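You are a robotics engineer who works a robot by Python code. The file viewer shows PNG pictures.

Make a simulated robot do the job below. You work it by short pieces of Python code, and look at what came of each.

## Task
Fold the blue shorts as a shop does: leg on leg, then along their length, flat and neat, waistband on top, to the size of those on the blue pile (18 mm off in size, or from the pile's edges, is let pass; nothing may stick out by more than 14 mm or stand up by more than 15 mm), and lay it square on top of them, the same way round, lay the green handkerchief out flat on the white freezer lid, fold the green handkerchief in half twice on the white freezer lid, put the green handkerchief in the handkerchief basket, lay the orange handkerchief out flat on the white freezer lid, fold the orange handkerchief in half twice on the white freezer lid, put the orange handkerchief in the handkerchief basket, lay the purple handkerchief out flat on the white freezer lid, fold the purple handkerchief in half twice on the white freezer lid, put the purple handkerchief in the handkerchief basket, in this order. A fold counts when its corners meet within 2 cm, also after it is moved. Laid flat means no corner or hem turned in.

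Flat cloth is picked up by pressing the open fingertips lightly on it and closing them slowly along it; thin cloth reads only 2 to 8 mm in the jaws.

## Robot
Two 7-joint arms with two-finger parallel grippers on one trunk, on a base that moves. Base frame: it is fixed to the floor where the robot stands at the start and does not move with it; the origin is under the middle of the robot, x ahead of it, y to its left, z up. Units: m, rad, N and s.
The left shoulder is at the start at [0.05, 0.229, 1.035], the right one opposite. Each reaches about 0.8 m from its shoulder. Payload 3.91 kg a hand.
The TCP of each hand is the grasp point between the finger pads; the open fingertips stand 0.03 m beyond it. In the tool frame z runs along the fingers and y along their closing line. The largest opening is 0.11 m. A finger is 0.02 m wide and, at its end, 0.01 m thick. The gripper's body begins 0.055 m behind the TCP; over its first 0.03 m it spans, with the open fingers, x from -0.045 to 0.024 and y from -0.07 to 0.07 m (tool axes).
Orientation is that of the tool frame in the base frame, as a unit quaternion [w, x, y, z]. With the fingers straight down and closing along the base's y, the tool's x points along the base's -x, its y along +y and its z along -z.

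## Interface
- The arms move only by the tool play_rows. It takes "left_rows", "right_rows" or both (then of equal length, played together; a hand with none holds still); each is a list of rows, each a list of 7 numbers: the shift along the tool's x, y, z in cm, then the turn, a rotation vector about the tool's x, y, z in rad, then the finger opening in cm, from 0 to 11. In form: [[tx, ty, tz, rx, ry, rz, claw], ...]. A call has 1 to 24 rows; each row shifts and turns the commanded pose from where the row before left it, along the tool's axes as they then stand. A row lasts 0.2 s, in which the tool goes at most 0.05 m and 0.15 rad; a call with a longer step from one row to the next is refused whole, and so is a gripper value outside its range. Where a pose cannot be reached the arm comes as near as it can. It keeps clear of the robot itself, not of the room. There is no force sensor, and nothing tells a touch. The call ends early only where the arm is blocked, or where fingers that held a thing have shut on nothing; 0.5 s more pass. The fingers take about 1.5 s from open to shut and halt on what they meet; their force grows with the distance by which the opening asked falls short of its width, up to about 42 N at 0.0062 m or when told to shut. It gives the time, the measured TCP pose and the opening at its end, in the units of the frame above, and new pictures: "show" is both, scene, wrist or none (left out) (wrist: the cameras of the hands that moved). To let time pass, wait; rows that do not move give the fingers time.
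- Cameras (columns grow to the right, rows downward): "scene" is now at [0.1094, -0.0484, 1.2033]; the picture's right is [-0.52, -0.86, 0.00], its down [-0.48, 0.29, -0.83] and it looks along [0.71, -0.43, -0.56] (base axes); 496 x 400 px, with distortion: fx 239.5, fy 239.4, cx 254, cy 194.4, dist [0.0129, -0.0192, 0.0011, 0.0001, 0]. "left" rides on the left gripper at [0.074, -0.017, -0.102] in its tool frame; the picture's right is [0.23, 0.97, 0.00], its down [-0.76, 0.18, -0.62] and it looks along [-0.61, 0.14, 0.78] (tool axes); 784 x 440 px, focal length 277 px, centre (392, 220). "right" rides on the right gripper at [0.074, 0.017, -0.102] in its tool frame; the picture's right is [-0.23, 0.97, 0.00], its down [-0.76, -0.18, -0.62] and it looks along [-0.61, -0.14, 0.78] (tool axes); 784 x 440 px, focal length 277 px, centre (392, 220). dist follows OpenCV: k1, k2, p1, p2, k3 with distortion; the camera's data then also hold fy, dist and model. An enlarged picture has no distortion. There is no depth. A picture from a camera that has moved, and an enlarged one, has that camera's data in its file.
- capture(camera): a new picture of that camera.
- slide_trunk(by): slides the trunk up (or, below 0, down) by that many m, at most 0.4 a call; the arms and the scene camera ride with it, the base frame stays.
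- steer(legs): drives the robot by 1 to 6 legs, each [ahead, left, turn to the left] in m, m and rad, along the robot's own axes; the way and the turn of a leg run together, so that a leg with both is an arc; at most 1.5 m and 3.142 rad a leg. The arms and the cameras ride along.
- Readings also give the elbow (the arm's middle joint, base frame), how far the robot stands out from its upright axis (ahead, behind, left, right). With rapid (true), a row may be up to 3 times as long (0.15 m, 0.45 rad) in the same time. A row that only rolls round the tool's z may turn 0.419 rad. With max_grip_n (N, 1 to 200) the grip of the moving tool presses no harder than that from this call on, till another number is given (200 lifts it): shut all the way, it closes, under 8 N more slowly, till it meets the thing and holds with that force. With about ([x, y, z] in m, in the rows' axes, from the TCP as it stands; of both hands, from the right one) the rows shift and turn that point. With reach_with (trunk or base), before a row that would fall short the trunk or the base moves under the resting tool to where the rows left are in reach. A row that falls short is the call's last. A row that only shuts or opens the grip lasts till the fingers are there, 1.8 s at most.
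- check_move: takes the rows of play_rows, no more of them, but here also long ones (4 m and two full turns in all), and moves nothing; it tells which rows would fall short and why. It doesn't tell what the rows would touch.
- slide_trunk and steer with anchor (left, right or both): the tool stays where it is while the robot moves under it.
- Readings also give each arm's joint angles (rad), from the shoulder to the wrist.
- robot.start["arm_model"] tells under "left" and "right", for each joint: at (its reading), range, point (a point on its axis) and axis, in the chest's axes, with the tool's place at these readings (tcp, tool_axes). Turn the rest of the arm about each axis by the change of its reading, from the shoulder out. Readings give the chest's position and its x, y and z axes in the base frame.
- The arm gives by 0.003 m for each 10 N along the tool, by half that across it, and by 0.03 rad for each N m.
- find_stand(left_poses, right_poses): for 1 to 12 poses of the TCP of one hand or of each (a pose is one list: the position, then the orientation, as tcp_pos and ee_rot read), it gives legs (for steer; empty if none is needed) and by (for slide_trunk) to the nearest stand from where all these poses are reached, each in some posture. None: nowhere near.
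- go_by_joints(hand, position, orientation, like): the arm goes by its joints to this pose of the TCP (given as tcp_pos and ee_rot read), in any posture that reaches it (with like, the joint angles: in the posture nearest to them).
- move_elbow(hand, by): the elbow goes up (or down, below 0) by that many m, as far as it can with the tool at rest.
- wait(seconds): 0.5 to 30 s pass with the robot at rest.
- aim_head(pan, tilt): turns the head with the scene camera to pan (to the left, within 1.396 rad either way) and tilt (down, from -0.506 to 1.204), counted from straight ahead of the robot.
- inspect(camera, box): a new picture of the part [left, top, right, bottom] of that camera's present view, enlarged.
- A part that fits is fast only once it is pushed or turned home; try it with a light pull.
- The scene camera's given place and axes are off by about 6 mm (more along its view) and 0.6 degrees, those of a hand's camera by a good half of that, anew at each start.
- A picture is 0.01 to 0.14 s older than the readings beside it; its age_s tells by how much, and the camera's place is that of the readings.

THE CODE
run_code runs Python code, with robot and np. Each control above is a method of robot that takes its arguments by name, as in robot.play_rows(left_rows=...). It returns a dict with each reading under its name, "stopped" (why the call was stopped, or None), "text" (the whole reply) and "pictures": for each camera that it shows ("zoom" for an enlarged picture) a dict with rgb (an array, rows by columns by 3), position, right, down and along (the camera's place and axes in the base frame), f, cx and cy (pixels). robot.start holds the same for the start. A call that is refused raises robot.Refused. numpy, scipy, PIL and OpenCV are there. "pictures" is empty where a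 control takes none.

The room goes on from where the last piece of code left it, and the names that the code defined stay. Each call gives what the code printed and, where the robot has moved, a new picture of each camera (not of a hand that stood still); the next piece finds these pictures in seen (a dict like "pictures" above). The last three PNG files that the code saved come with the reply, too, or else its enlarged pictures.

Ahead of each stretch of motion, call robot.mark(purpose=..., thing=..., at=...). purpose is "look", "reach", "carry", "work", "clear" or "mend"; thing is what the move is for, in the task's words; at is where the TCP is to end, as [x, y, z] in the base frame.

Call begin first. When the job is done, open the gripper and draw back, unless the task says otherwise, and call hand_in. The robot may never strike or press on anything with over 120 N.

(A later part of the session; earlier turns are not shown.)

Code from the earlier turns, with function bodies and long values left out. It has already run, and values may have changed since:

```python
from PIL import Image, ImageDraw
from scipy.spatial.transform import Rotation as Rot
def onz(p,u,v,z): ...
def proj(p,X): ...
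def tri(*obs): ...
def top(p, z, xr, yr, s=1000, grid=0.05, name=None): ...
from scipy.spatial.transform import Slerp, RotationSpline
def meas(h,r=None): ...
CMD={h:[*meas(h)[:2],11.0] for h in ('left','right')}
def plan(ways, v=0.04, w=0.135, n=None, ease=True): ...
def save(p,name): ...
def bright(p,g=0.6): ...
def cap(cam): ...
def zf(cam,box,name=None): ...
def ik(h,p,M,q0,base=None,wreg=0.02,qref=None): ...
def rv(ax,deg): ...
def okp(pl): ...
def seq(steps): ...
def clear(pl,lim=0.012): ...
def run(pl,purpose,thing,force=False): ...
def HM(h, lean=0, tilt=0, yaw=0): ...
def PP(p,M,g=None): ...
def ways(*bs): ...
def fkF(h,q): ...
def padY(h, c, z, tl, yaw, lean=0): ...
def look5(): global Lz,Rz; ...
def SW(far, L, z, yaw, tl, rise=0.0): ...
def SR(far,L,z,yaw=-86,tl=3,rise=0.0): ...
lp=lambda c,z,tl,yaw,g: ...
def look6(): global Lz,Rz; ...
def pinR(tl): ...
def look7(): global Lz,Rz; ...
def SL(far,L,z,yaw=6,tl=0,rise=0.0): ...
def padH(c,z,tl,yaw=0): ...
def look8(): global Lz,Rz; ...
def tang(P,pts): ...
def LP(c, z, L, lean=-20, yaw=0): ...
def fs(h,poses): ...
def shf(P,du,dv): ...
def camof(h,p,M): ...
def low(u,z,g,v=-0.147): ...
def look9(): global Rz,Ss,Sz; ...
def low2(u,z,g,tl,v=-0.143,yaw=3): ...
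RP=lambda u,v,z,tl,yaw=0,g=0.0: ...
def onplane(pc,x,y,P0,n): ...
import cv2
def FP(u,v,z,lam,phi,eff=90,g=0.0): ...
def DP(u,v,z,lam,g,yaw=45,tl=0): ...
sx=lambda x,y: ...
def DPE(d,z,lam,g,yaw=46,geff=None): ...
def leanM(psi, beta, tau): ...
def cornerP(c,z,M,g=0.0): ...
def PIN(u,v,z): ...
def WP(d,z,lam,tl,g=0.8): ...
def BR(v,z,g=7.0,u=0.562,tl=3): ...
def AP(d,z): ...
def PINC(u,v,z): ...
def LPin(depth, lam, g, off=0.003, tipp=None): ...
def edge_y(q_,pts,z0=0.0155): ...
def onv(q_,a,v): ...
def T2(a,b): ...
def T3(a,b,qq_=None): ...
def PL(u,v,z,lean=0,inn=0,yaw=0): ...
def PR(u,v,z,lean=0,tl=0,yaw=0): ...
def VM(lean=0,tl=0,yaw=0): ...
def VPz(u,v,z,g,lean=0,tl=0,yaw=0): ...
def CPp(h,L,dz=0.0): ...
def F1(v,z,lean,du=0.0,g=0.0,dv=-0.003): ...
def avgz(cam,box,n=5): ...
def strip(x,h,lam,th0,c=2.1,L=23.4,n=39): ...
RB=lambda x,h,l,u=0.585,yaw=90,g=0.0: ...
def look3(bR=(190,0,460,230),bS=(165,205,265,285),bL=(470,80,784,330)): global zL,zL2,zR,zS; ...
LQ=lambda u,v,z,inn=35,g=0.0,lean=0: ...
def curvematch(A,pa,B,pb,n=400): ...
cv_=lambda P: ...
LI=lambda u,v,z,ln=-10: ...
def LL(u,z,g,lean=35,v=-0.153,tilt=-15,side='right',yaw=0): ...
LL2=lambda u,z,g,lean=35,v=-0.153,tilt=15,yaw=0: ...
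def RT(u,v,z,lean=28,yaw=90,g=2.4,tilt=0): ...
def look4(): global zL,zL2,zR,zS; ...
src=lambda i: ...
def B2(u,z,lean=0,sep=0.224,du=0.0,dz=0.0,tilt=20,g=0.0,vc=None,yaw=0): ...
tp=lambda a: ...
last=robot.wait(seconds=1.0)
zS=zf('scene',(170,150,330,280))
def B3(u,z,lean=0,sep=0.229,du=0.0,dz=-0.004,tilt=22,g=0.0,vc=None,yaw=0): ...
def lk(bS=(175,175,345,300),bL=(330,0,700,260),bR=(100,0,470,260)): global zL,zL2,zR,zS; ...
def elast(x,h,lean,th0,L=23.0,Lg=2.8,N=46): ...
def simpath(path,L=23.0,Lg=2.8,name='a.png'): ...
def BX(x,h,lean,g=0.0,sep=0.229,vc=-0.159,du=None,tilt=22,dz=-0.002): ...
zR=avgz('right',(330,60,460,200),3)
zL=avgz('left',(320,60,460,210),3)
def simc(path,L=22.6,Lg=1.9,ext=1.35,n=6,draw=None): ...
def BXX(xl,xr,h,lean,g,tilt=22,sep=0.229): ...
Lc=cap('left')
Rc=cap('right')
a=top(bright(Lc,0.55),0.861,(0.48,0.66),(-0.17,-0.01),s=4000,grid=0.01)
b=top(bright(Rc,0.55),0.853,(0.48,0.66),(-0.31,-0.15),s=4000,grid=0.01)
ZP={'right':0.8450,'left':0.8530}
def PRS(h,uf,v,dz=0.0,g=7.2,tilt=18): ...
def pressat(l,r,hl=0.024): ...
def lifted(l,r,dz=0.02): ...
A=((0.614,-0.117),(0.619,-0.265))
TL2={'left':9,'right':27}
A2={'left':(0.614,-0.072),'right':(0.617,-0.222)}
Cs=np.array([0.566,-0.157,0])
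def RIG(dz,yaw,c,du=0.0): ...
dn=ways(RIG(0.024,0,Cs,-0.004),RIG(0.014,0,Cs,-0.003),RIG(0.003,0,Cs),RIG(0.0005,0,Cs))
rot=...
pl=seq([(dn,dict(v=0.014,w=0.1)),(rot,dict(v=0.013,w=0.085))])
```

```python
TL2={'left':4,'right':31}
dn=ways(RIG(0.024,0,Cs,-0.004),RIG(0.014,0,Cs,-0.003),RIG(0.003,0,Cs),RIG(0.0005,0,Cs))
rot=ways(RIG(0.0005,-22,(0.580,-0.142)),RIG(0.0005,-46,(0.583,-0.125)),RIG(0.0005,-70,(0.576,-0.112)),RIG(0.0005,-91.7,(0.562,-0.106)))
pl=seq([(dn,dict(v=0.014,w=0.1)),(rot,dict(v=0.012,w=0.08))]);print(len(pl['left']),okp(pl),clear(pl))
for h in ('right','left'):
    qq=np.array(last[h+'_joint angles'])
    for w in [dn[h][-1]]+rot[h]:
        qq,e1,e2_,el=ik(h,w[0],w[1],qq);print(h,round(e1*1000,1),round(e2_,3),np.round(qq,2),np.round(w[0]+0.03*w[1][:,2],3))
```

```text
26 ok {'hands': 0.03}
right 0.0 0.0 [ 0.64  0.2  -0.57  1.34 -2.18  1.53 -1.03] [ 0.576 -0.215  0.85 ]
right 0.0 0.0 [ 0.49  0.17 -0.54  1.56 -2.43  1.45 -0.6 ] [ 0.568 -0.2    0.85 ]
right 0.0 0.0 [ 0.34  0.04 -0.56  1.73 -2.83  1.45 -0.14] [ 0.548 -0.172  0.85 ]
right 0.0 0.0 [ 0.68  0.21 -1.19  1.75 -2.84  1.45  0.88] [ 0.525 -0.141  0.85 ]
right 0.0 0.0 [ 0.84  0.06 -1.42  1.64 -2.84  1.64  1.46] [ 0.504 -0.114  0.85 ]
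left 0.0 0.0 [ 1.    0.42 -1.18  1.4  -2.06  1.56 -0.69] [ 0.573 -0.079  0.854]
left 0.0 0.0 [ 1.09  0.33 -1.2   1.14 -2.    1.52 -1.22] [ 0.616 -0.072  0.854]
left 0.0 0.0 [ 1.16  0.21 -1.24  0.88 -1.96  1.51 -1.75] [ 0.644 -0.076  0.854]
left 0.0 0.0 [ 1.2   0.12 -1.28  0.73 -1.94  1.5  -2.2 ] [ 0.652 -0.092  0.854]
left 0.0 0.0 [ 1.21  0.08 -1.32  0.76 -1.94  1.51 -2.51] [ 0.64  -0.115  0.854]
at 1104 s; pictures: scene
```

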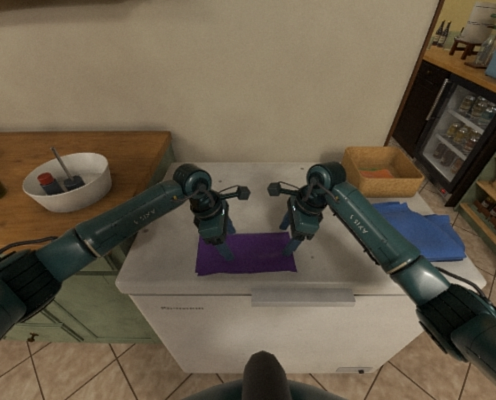

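```python
rot1=ways(RIG(0.0005,-22,(0.580,-0.142)),RIG(0.0005,-40,(0.583,-0.129)))
pl=seq([(dn,dict(v=0.014,w=0.1)),({h:[dn[h][-1]] for h in dn},dict(raw=True)),(rot1,dict(v=0.011,w=0.075))])
ok=run(pl,'work','purple handkerchief (turn it for the second fold)')
lk((175,195,345,310),(200,0,640,280),(130,0,570,280))
```

```text
ok 16 {'hands': 0.03}
right pos [ 0.5438 -0.1914  0.8761] err mm [0.4 0.3 0.8] rot err 0.007 gap 0.0719 q [0.407, 0.133, -0.613, 1.7, -2.681, 1.41, -0.187] elb [ 0.2522 -0.4395  0.9449]
left pos [ 0.6397 -0.072   0.886 ] err mm [-0.1  0.1  2. ] rot err 0.008 gap 0.0719 q [1.161, 0.25, -1.262, 0.948, -1.944, 1.497, -1.621] elb [0.4005 0.1062 1.1059]
base [ 0.0685 -0.1812] -0.007 chest z 1.2223 out [0.64, 0.3, 0.36, 0.32] t 1107.6
at 1108 s; pictures: scene, right, left, a.png, b.png, c.png
```

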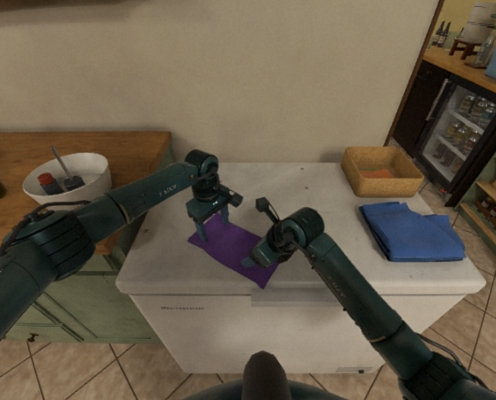

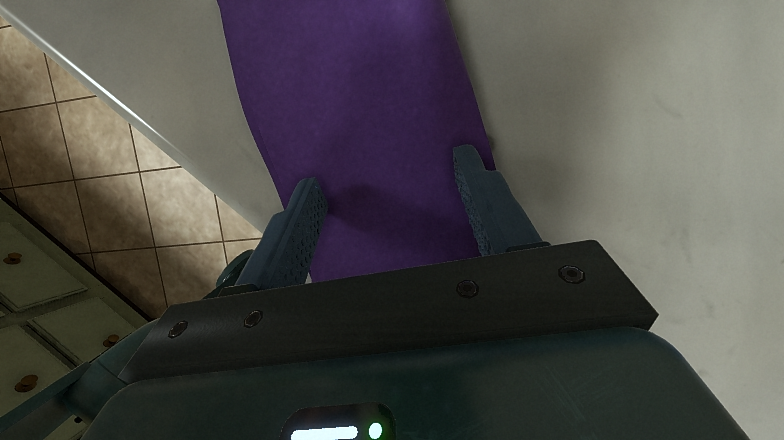

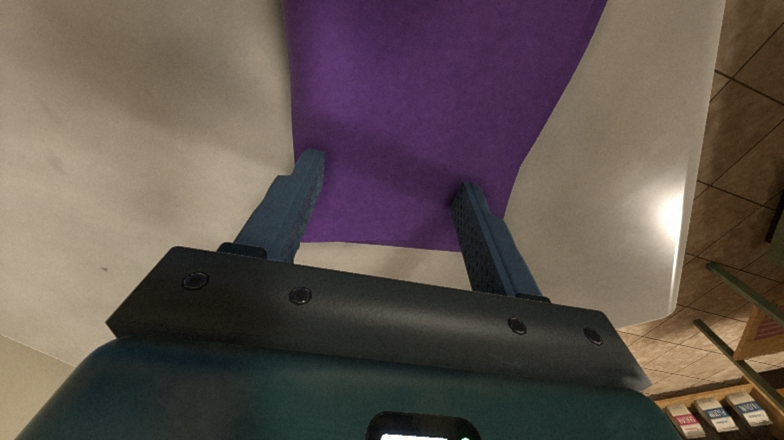

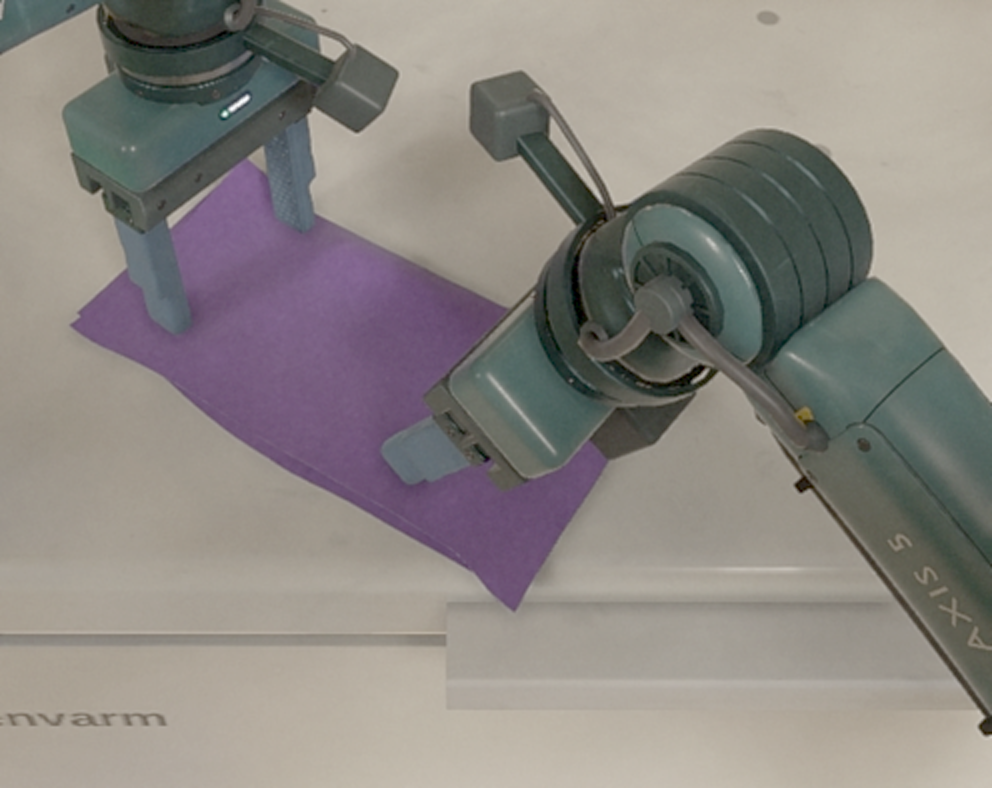

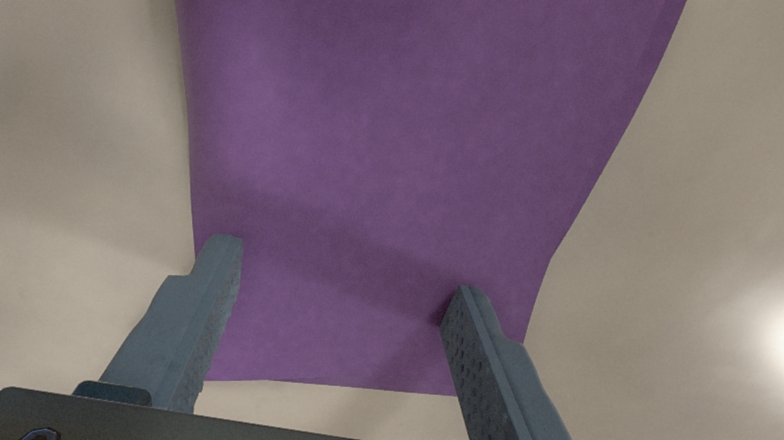

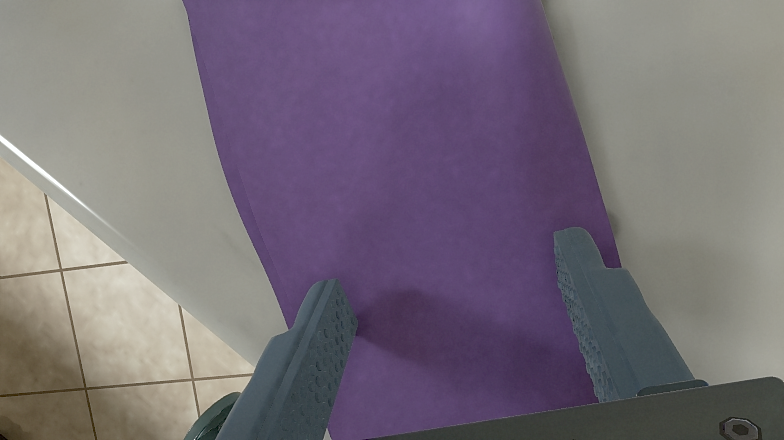

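```python
rot2=ways(RIG(0.0005,-55,(0.582,-0.12)),RIG(0.0005,-72,(0.576,-0.112)),RIG(0.0005,-91.7,(0.562,-0.106)))
pl=plan(rot2,v=0.011,w=0.075)
ok=run(pl,'work','purple handkerchief (turn it for the second fold)')
lk((160,190,300,320),(200,0,640,280),(130,0,570,280))
```

```text
ok 13 {'hands': 0.035}
left pos [ 0.6424 -0.1161  0.8862] err mm [ 0.5 -0.7  2.2] rot err 0.003 gap 0.0719 q [1.222, 0.079, -1.349, 0.756, -1.908, 1.503, -2.506] elb [0.4115 0.0525 1.12  ]
right pos [ 0.488  -0.1134  0.8763] err mm [-0.3  0.5  1. ] rot err 0.007 gap 0.0719 q [0.827, 0.054, -1.417, 1.642, -2.857, 1.644, 1.443] elb [ 0.3462 -0.4065  1.014 ]
base [ 0.0684 -0.1811] -0.007 chest z 1.2221 out [0.64, 0.3, 0.3, 0.3] t 1110.7
at 1111 s; pictures: scene, right, left, a.png, b.png, c.png
```

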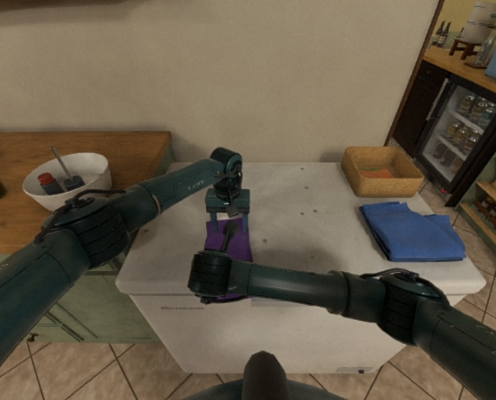

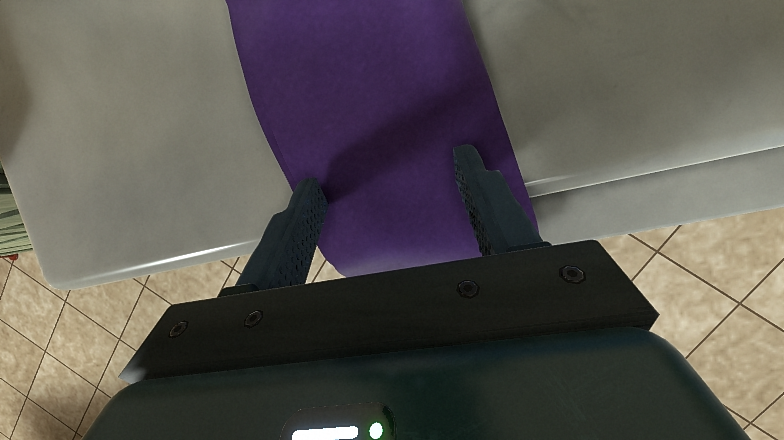

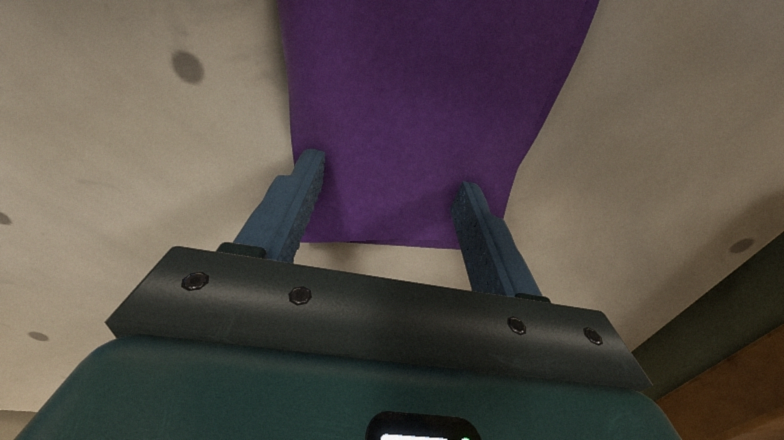

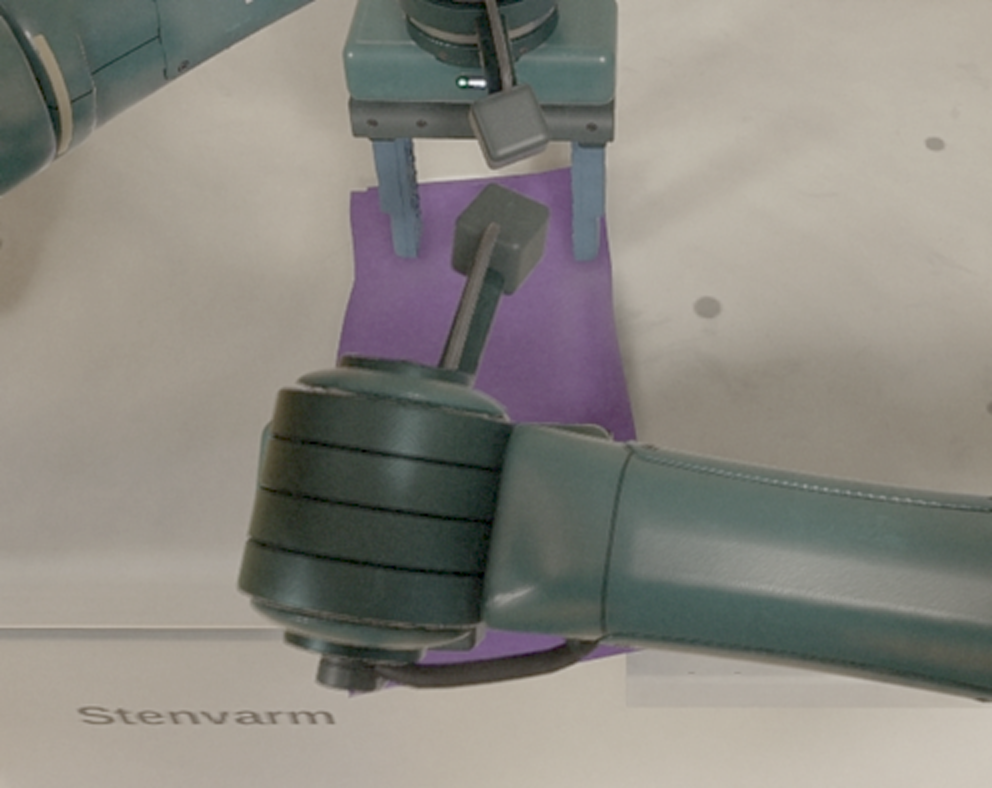

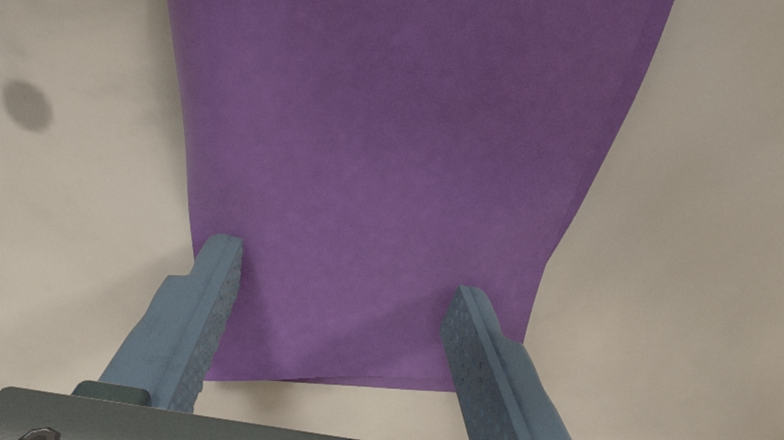

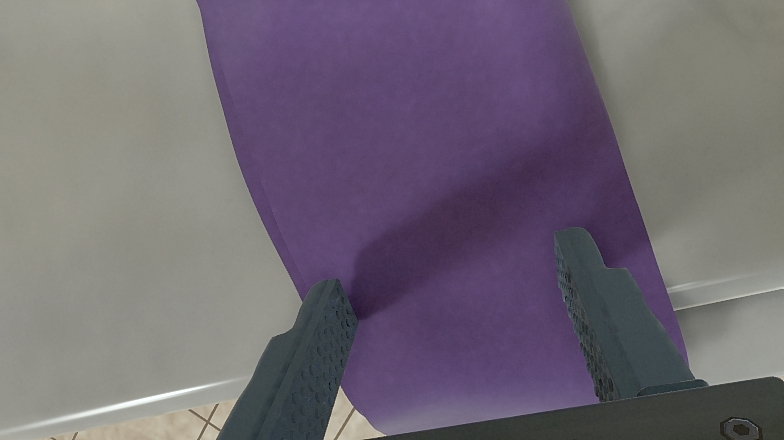

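```python
VP=-0.106
p0,M0,g0=CMD['right']
M1=HM('right',48,0,-4)
Ms=Slerp([0,1],Rot.from_matrix([M0,M1]))
w=[(p0+np.array([-0.002,0,0.014]),M0,g0),PP((0.478,-0.114,0.885),Ms(0.3).as_matrix(),6.5),PP((0.452,-0.112,0.895),Ms(0.65).as_matrix(),5.8),low2(0.432,0.868,5.2,48,VP,-4)]
pl=plan({'right':w},v=0.025,w=0.12);print(len(pl['right']),okp(pl),clear(pl))
qq=np.array(last['right_joint angles'])
for a in w+[low2(0.432,0.835,5.6,64,VP,2),low2(0.446,0.812,6,70,VP)]:
    qq,e1,e2_,el=ik('right',a[0],a[1],qq);print(round(e1*1000,1),round(e2_,3),np.round(qq,2),np.round(el,3))
print(okp(plan({'right':w+[low2(0.432,0.835,5.6,64,VP,2),low2(0.446,0.812,6,70,VP)]})))
```

```text
14 ok {'hands': 0.038}
0.0 0.0 [ 0.84  0.05 -1.4   1.67 -2.84  1.68  1.44] [ 0.349 -0.407  1.017]
0.0 0.0 [ 0.96  0.02 -1.56  1.75 -2.79  1.8   1.17] [ 0.37  -0.397  1.045]
0.0 0.0 [ 1.09 -0.03 -1.75  1.82 -2.75  1.86  0.86] [ 0.387 -0.38   1.075]
0.0 0.0 [ 1.21 -0.09 -1.95  1.83 -2.73  1.8   0.53] [ 0.4   -0.363  1.108]
0.0 0.0 [ 1.29 -0.28 -2.33  1.76 -2.84  1.81  0.83] [ 0.394 -0.311  1.127]
0.0 0.0 [ 1.28 -0.38 -2.49  1.65 -2.84  1.78  0.96] [ 0.383 -0.285  1.126]
ok
at 1111 s; pictures: scene
```

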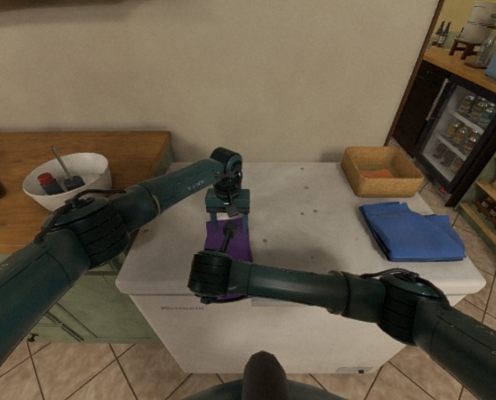

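```python
ok=run(pl,'reach','purple handkerchief')
lk((180,205,290,320),(200,0,640,280),(220,0,620,280))
```

```text
ok 14 {'hands': 0.038}
right pos [ 0.4271 -0.1042  0.9072] err mm [-0.   0.3 -0.2] rot err 0.005 gap 0.0534 q [1.513, -0.255, -2.171, 1.829, -2.433, 1.613, 0.826] elb [ 0.4101 -0.3165  1.1941]
base [ 0.0684 -0.1811] -0.007 chest z 1.222 out [0.64, 0.3, 0.3, 0.3] t 1114.4
at 1114 s; pictures: scene, right, a.png, b.png, c.png
```

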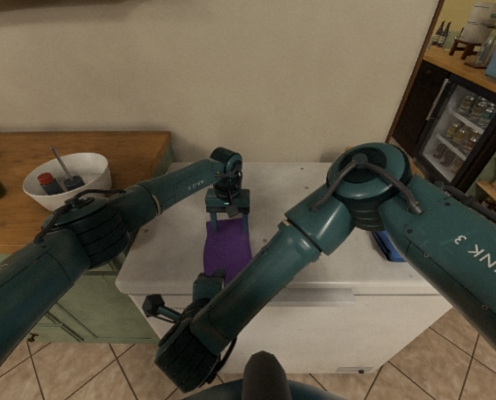

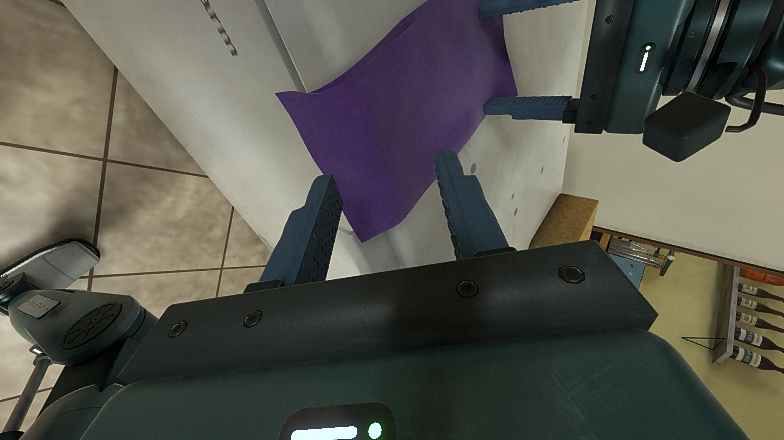

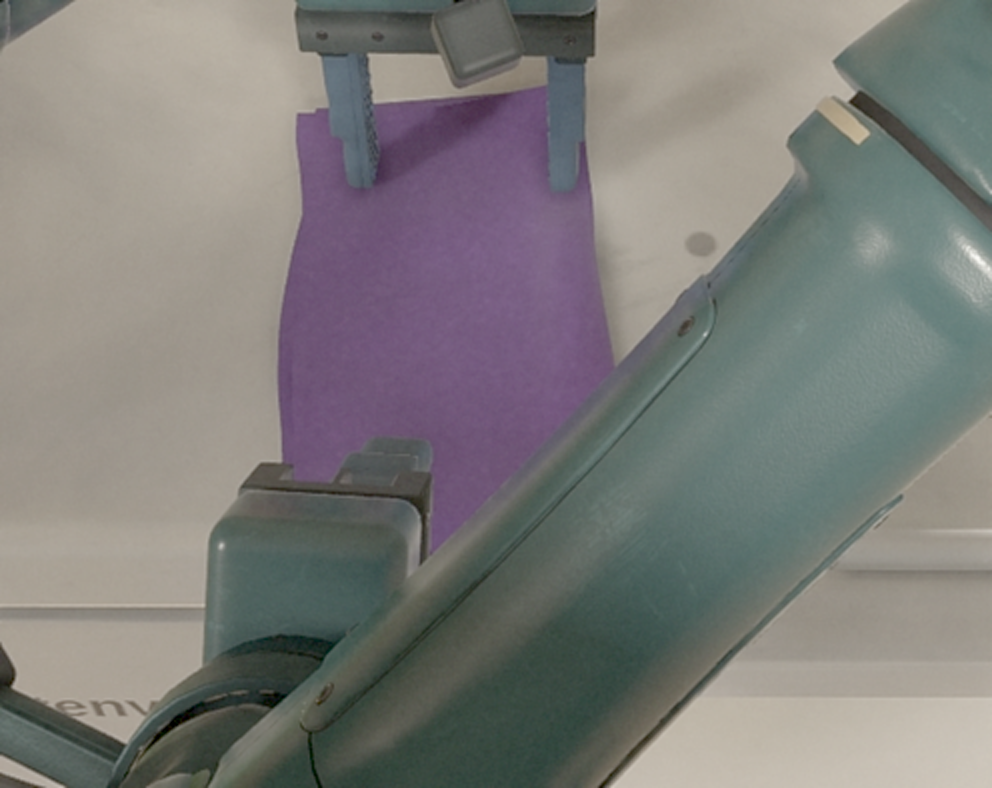

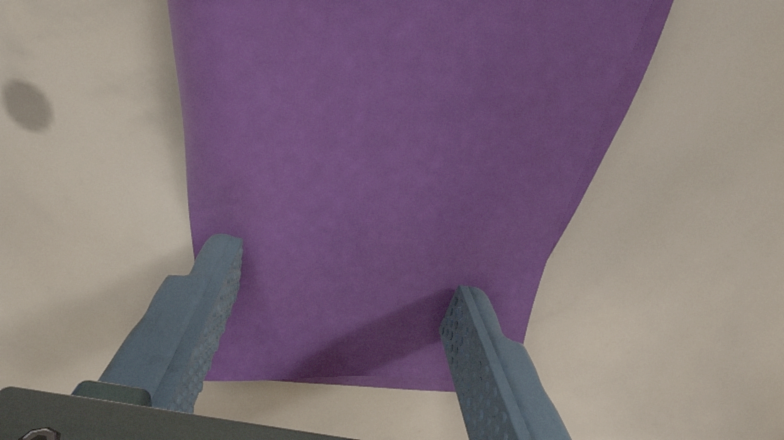

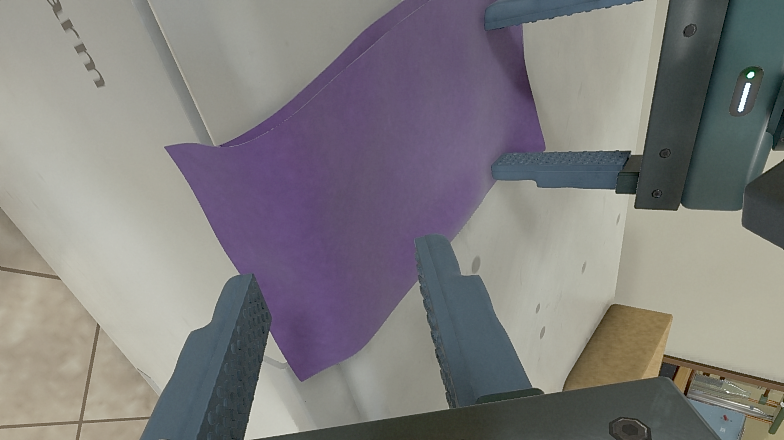

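```python
zSo=zf('scene',(160,190,300,320))
print('c3',tri((zSo,352/2,693/2),(zR,165,147)))
print('hem',curvematch(zSo,[(440/2,668/2),(580/2,660/2),(630/2,651/2)],zR,[(165,147),(190,188),(240,272),(272,335),(302,381)]))
for v in (-0.16,-0.168): print('mR',onv(zR,(302,381),v))
for q,v in [((205,215),-0.075),((240,272),-0.1),((272,335),-0.13)]: print(onv(zR,q,v))
print(zR['position'])
zR_=avgz('right',(265,60,365,125),3);save(bright(zR_,0.5),'c.png')
```

```text
c3 (array([ 0.4568, -0.0642,  0.7859]), [0.0044, 0.0044])
hem [[ 0.4831 -0.093   0.7407  0.    ]
 [ 0.4929 -0.1544  0.7265  0.    ]
 [ 0.451  -0.1775  0.8225  0.    ]]
mR [ 0.4366 -0.16    0.8548]
mR [ 0.4405 -0.168   0.8467]
[ 0.4331 -0.075   0.853 ]
[ 0.4358 -0.1     0.8512]
[ 0.4344 -0.13    0.8536]
[ 0.3712 -0.0266  0.9905]
at 1114 s; pictures: c.png
```

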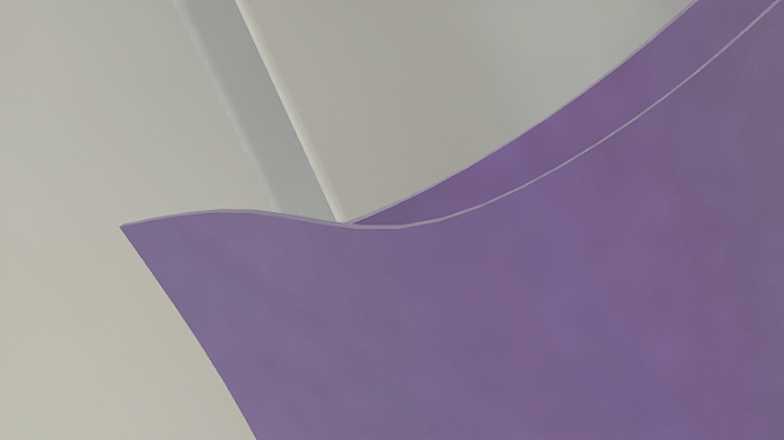

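```python
zRa=zR
VP=-0.110
pl=plan({'right':[low2(0.428,0.838,5.6,61,VP,1),low2(0.436,0.808,6,70,VP)]},v=0.02,w=0.11)
ok=run(pl,'reach','purple handkerchief')
lk((180,205,290,320),(200,0,640,280),(240,0,640,280))
```

```text
ok 4 {'hands': 0.115}
right pos [ 0.4188 -0.111   0.8469] err mm [0.7 0.5 0.4] rot err 0.007 gap 0.0603 q [1.262, -0.375, -2.506, 1.662, -2.859, 1.81, 0.97] elb [ 0.3818 -0.2861  1.1199]
base [ 0.0684 -0.1811] -0.007 chest z 1.2216 out [0.64, 0.3, 0.3, 0.3] t 1115.8
at 1116 s; pictures: scene, right, a.png, b.png, c.png
```

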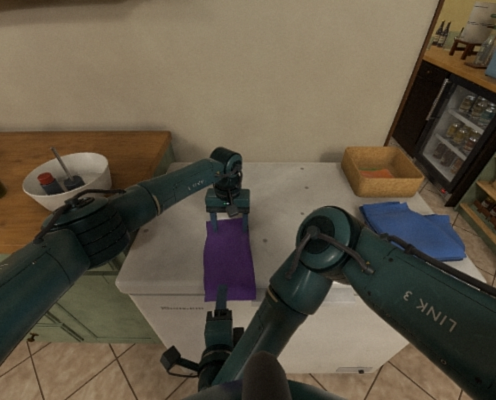

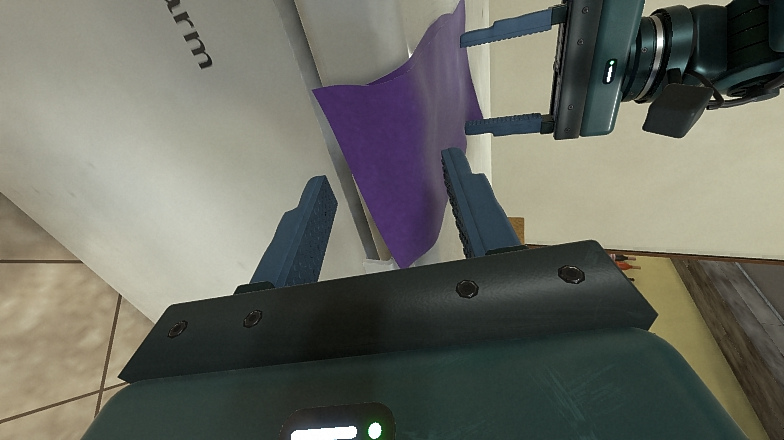

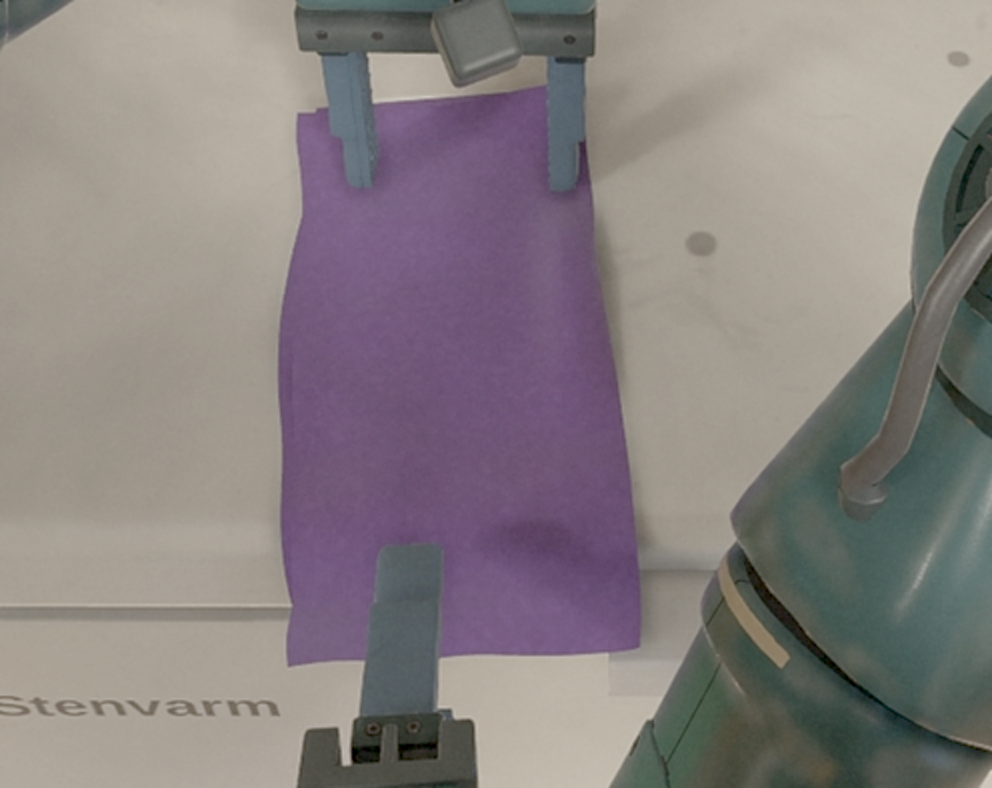

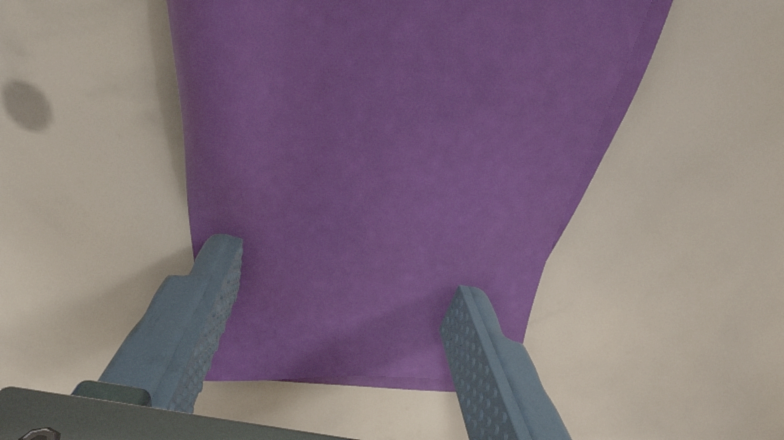

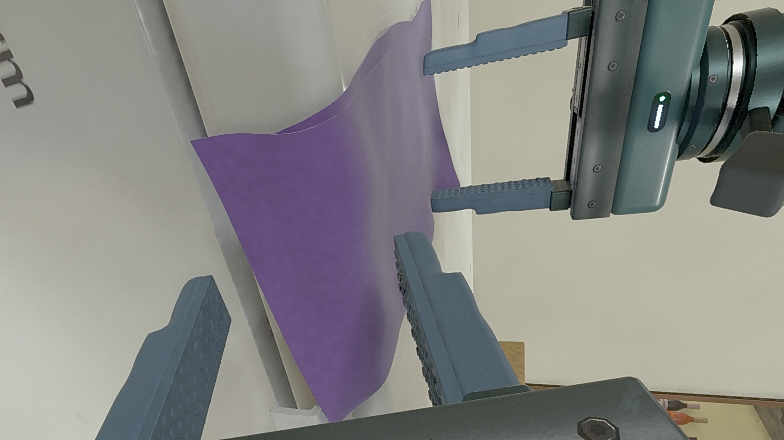

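```python
print('c3',tri((zRa,165,147),(zR,190,141)),tri((zS,288/2,666/2),(zR,190,141)))
print('mR',tri((zRa,302,381),(zR,331,424)),tri((zS,637/2,648/2),(zR,331,424)))
hemR=[(190,141),(215,190),(250,270),(290,352),(331,424)]
print(curvematch(zRa,[(190,188),(215,232),(240,272),(272,335)],zR,hemR))
print(curvematch(zS,[(340/2,661/2),(450/2,656/2),(540/2,654/2)],zR,hemR))
print('side',curvematch(zR,[(235,133),(275,133),(310,128),(340,110)],zRa,[(165,147),(190,143),(220,146),(255,138),(290,118),(330,82),(380,38)]))
print(zR['position'])
```

```text
c3 (array([ 0.4531, -0.061 ,  0.8052]), [0.0001, 0.0001]) (array([ 0.4484, -0.0623,  0.8073]), [0.0022, 0.0022])
mR (array([ 0.4485, -0.1829,  0.8307]), [0.0007, 0.0007]) (array([ 0.4458, -0.1839,  0.8293]), [0.0036, 0.0036])
[[ 0.4529 -0.078   0.8086  0.    ]
 [ 0.4525 -0.0983  0.8112  0.    ]
 [ 0.4531 -0.1198  0.8137  0.    ]
 [ 0.4482 -0.1525  0.8239  0.    ]]
[[ 0.4451 -0.0836  0.8151  0.    ]
 [ 0.4436 -0.122   0.8216  0.    ]
 [ 0.4396 -0.1531  0.8313  0.    ]]
side [[ 0.4576 -0.0616  0.8195  0.    ]
 [ 0.4609 -0.064   0.8316  0.    ]
 [ 0.4717 -0.066   0.8389  0.0001]
 [ 0.4547 -0.0601  0.8561  0.    ]]
[ 0.327  -0.0428  0.9012]
at 1116 s; pictures: none, as the robot has not moved
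```

```python
VP=-0.120
w=[low2(0.448,0.802,6.3,70,VP,4),low2(0.4712,0.801,6.4,70,VP,4)]
arc=[low2(0.4712,0.806,6.0,70,VP,4),low2(0.464,0.8165,5.3,70,VP,4),low2(0.4585,0.829,4.3,70,VP,4),low2(0.4565,0.841,3.2,70,VP,4)]
print(okp(plan({'right':w+arc},v=0.008)))
pl=plan({'right':w},v=0.009)
ok=run(pl,'reach','purple handkerchief',force=True)
lk((190,255,275,320),(200,0,640,280),(270,50,520,290))
```

```text
ok
ok 5 {'hands': 0.121}
right pos [ 0.4542 -0.1219  0.842 ] err mm [0.2 0.1 0.7] rot err 0.003 gap 0.0632 q [1.316, -0.342, -2.545, 1.628, -2.866, 1.698, 0.991] elb [ 0.3904 -0.2958  1.133 ]
base [ 0.0684 -0.1811] -0.007 chest z 1.222 out [0.64, 0.3, 0.3, 0.3] t 1117.1
at 1117 s; pictures: scene, right, a.png, b.png, c.png
```

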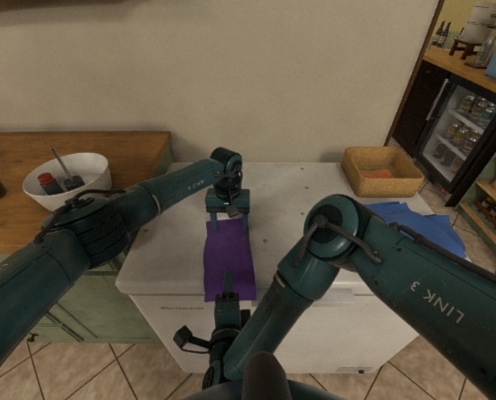

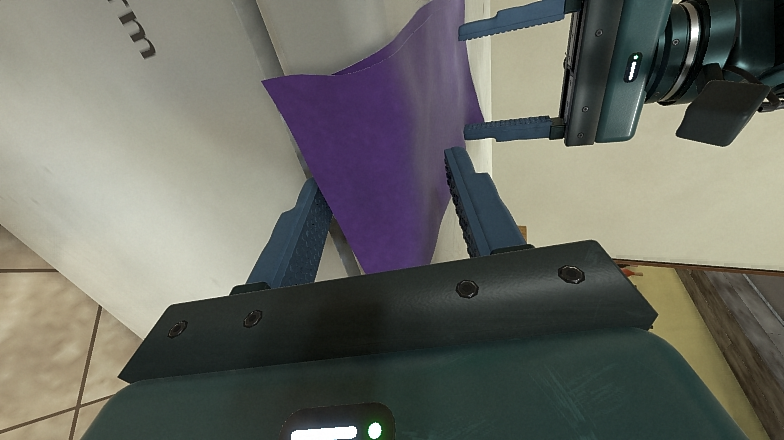

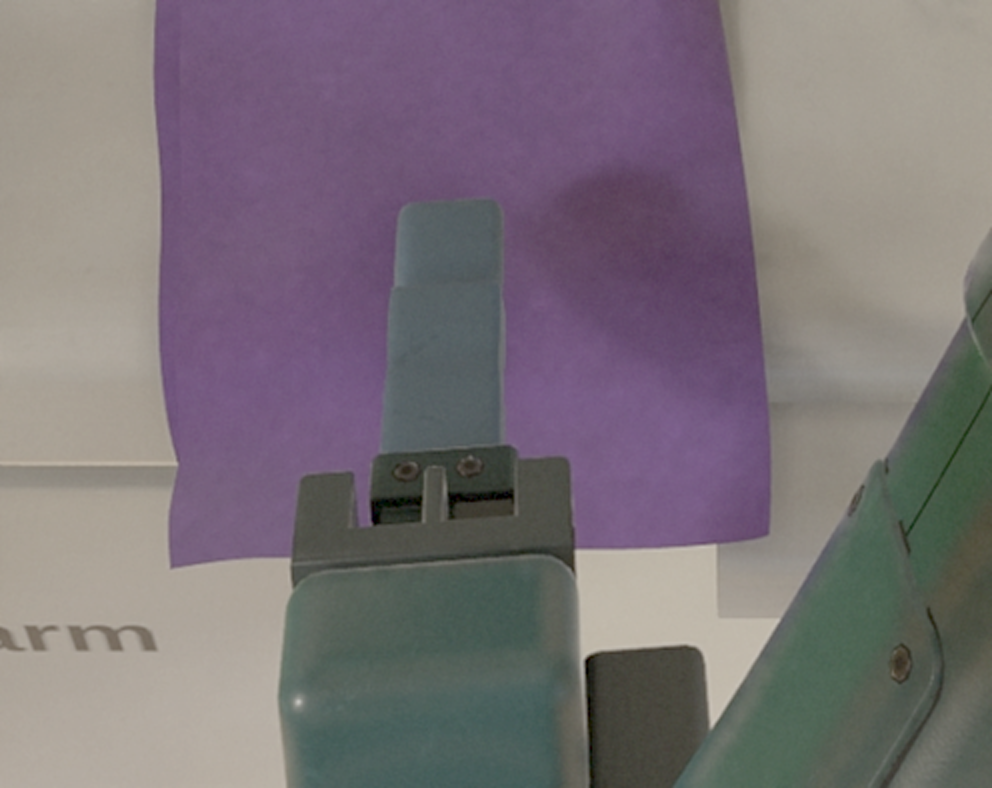

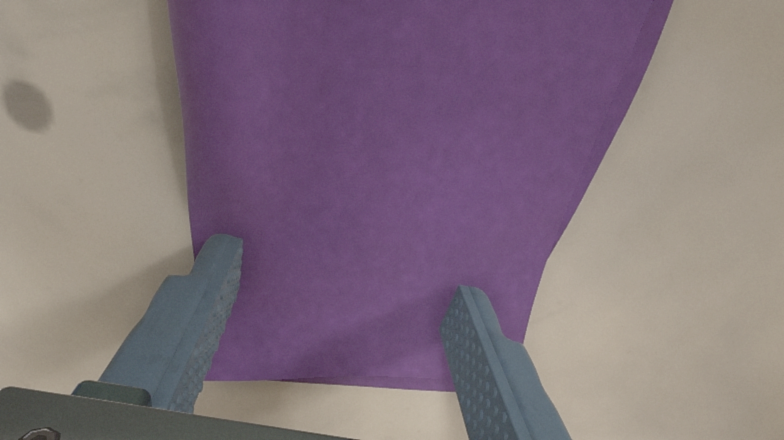

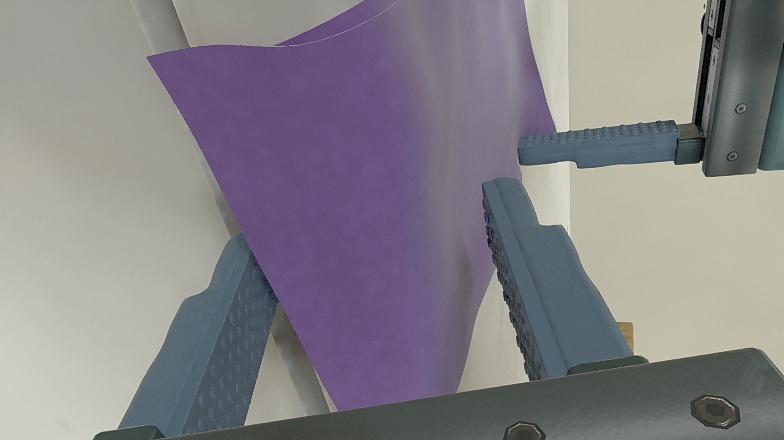

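```python
pl=plan({'right':[low2(0.4712,0.8055,6.1,70,VP,4),low2(0.4645,0.816,5.4,70,VP,4),low2(0.4595,0.828,4.5,70,VP,4)]},v=0.0055,ease=False)
ok=run(pl,'reach','purple handkerchief',force=True)
lk((190,255,275,320),(200,0,640,280),(270,50,520,290))
```

```text
ok 5 {'hands': 0.12}
right pos [ 0.4395 -0.1219  0.8594] err mm [ 0.4  0.  -0. ] rot err 0.004 gap 0.0452 q [1.347, -0.344, -2.512, 1.712, -2.845, 1.761, 0.988] elb [ 0.3931 -0.2948  1.1424]
base [ 0.0684 -0.1811] -0.007 chest z 1.222 out [0.64, 0.3, 0.3, 0.3] t 1118.4
at 1118 s; pictures: scene, right, a.png, b.png, c.png
```

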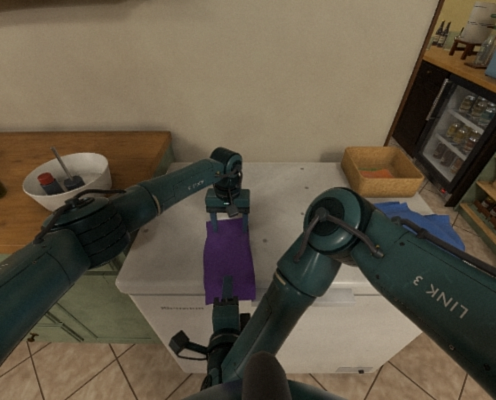

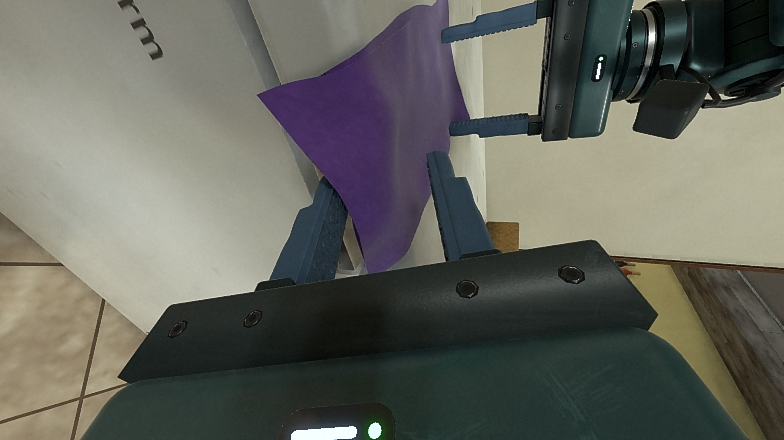

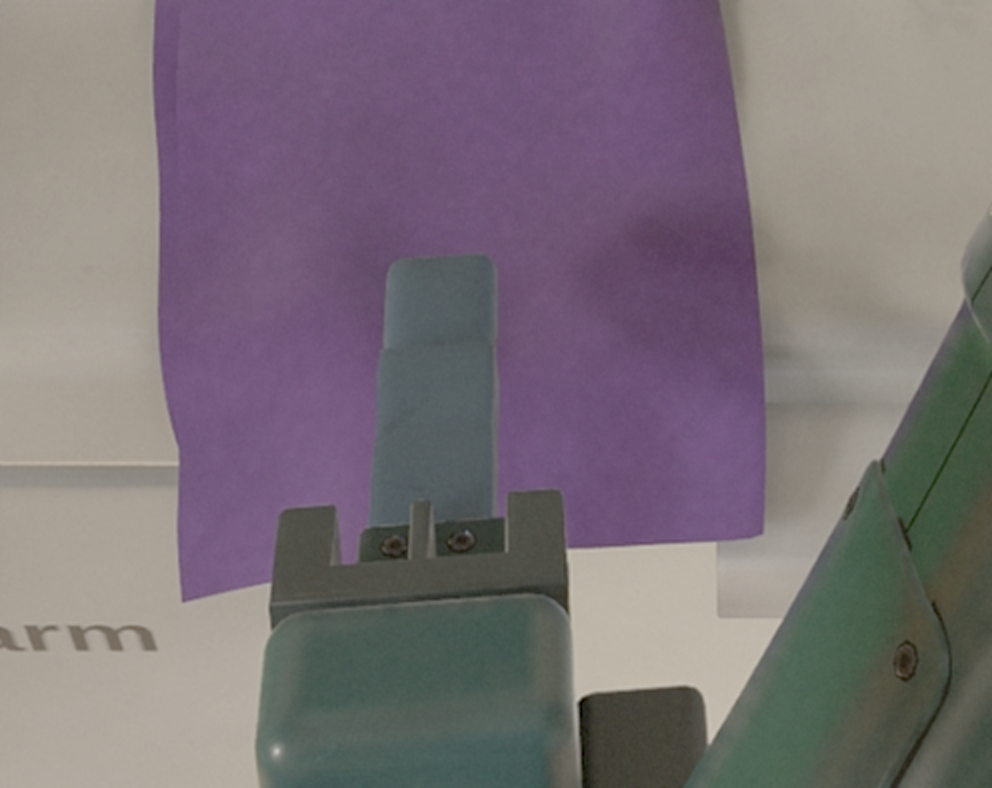

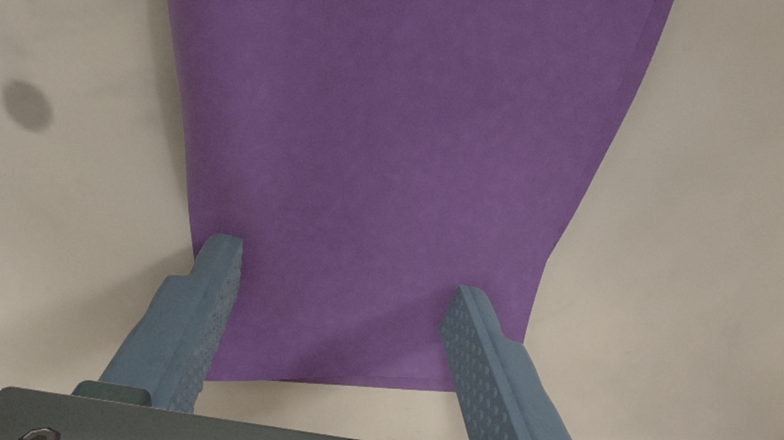

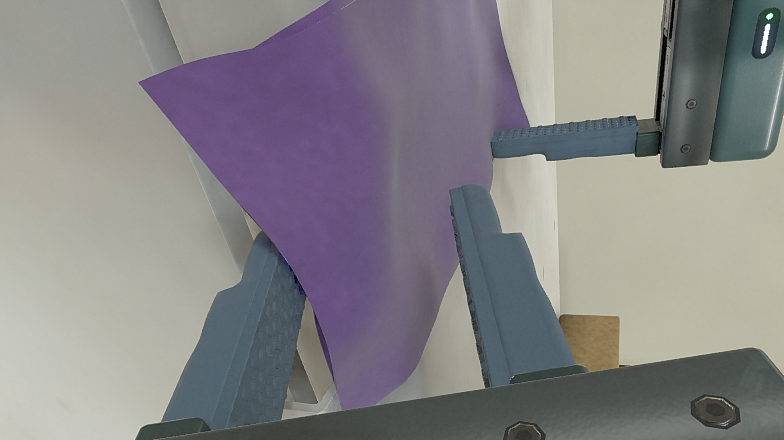

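```python
def padview(box=(295,150,405,260),name='c.png',g_=0.45):
    qa=avgz('right',box,3);im=bright(qa,g_)['rgb'].copy();pp,M,g=meas('right')
    for xx in (0.01,-0.01):
        for zz in (0.03,0.02,0.01,0.0):
            x,y=proj(qa,[pp+M@np.array([xx,-g/2,zz])])[0];cv2.circle(im,(int(x),int(y)),2,(255,255,0),-1)
    Image.fromarray(im).save(name);return qa
qa=padview()
```

```text
at 1118 s; pictures: c.png
```

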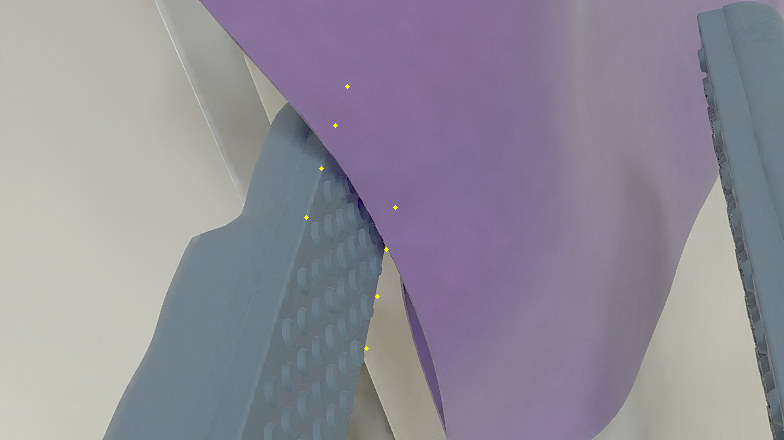

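```python
pl=plan({'right':[low2(0.4575,0.840,3.8,70,VP,4),low2(0.458,0.852,3.2,70,VP,4)]},v=0.006,ease=False)
ok=run(pl,'reach','purple handkerchief',force=True)
lk((190,255,275,320),(200,0,640,280),(270,50,520,290));Image.open('c.png').save('b.png')
qa=padview()
```

```text
ok 4 {'hands': 0.125}
right pos [ 0.4351 -0.1215  0.877 ] err mm [-0.2  0.4 -0.3] rot err 0.005 gap 0.0322 q [1.388, -0.339, -2.475, 1.773, -2.827, 1.789, 0.977] elb [ 0.3967 -0.2957  1.154 ]
base [ 0.0684 -0.1811] -0.007 chest z 1.222 out [0.64, 0.3, 0.3, 0.3] t 1119.5
at 1120 s; pictures: scene, right, a.png, b.png, c.png
```

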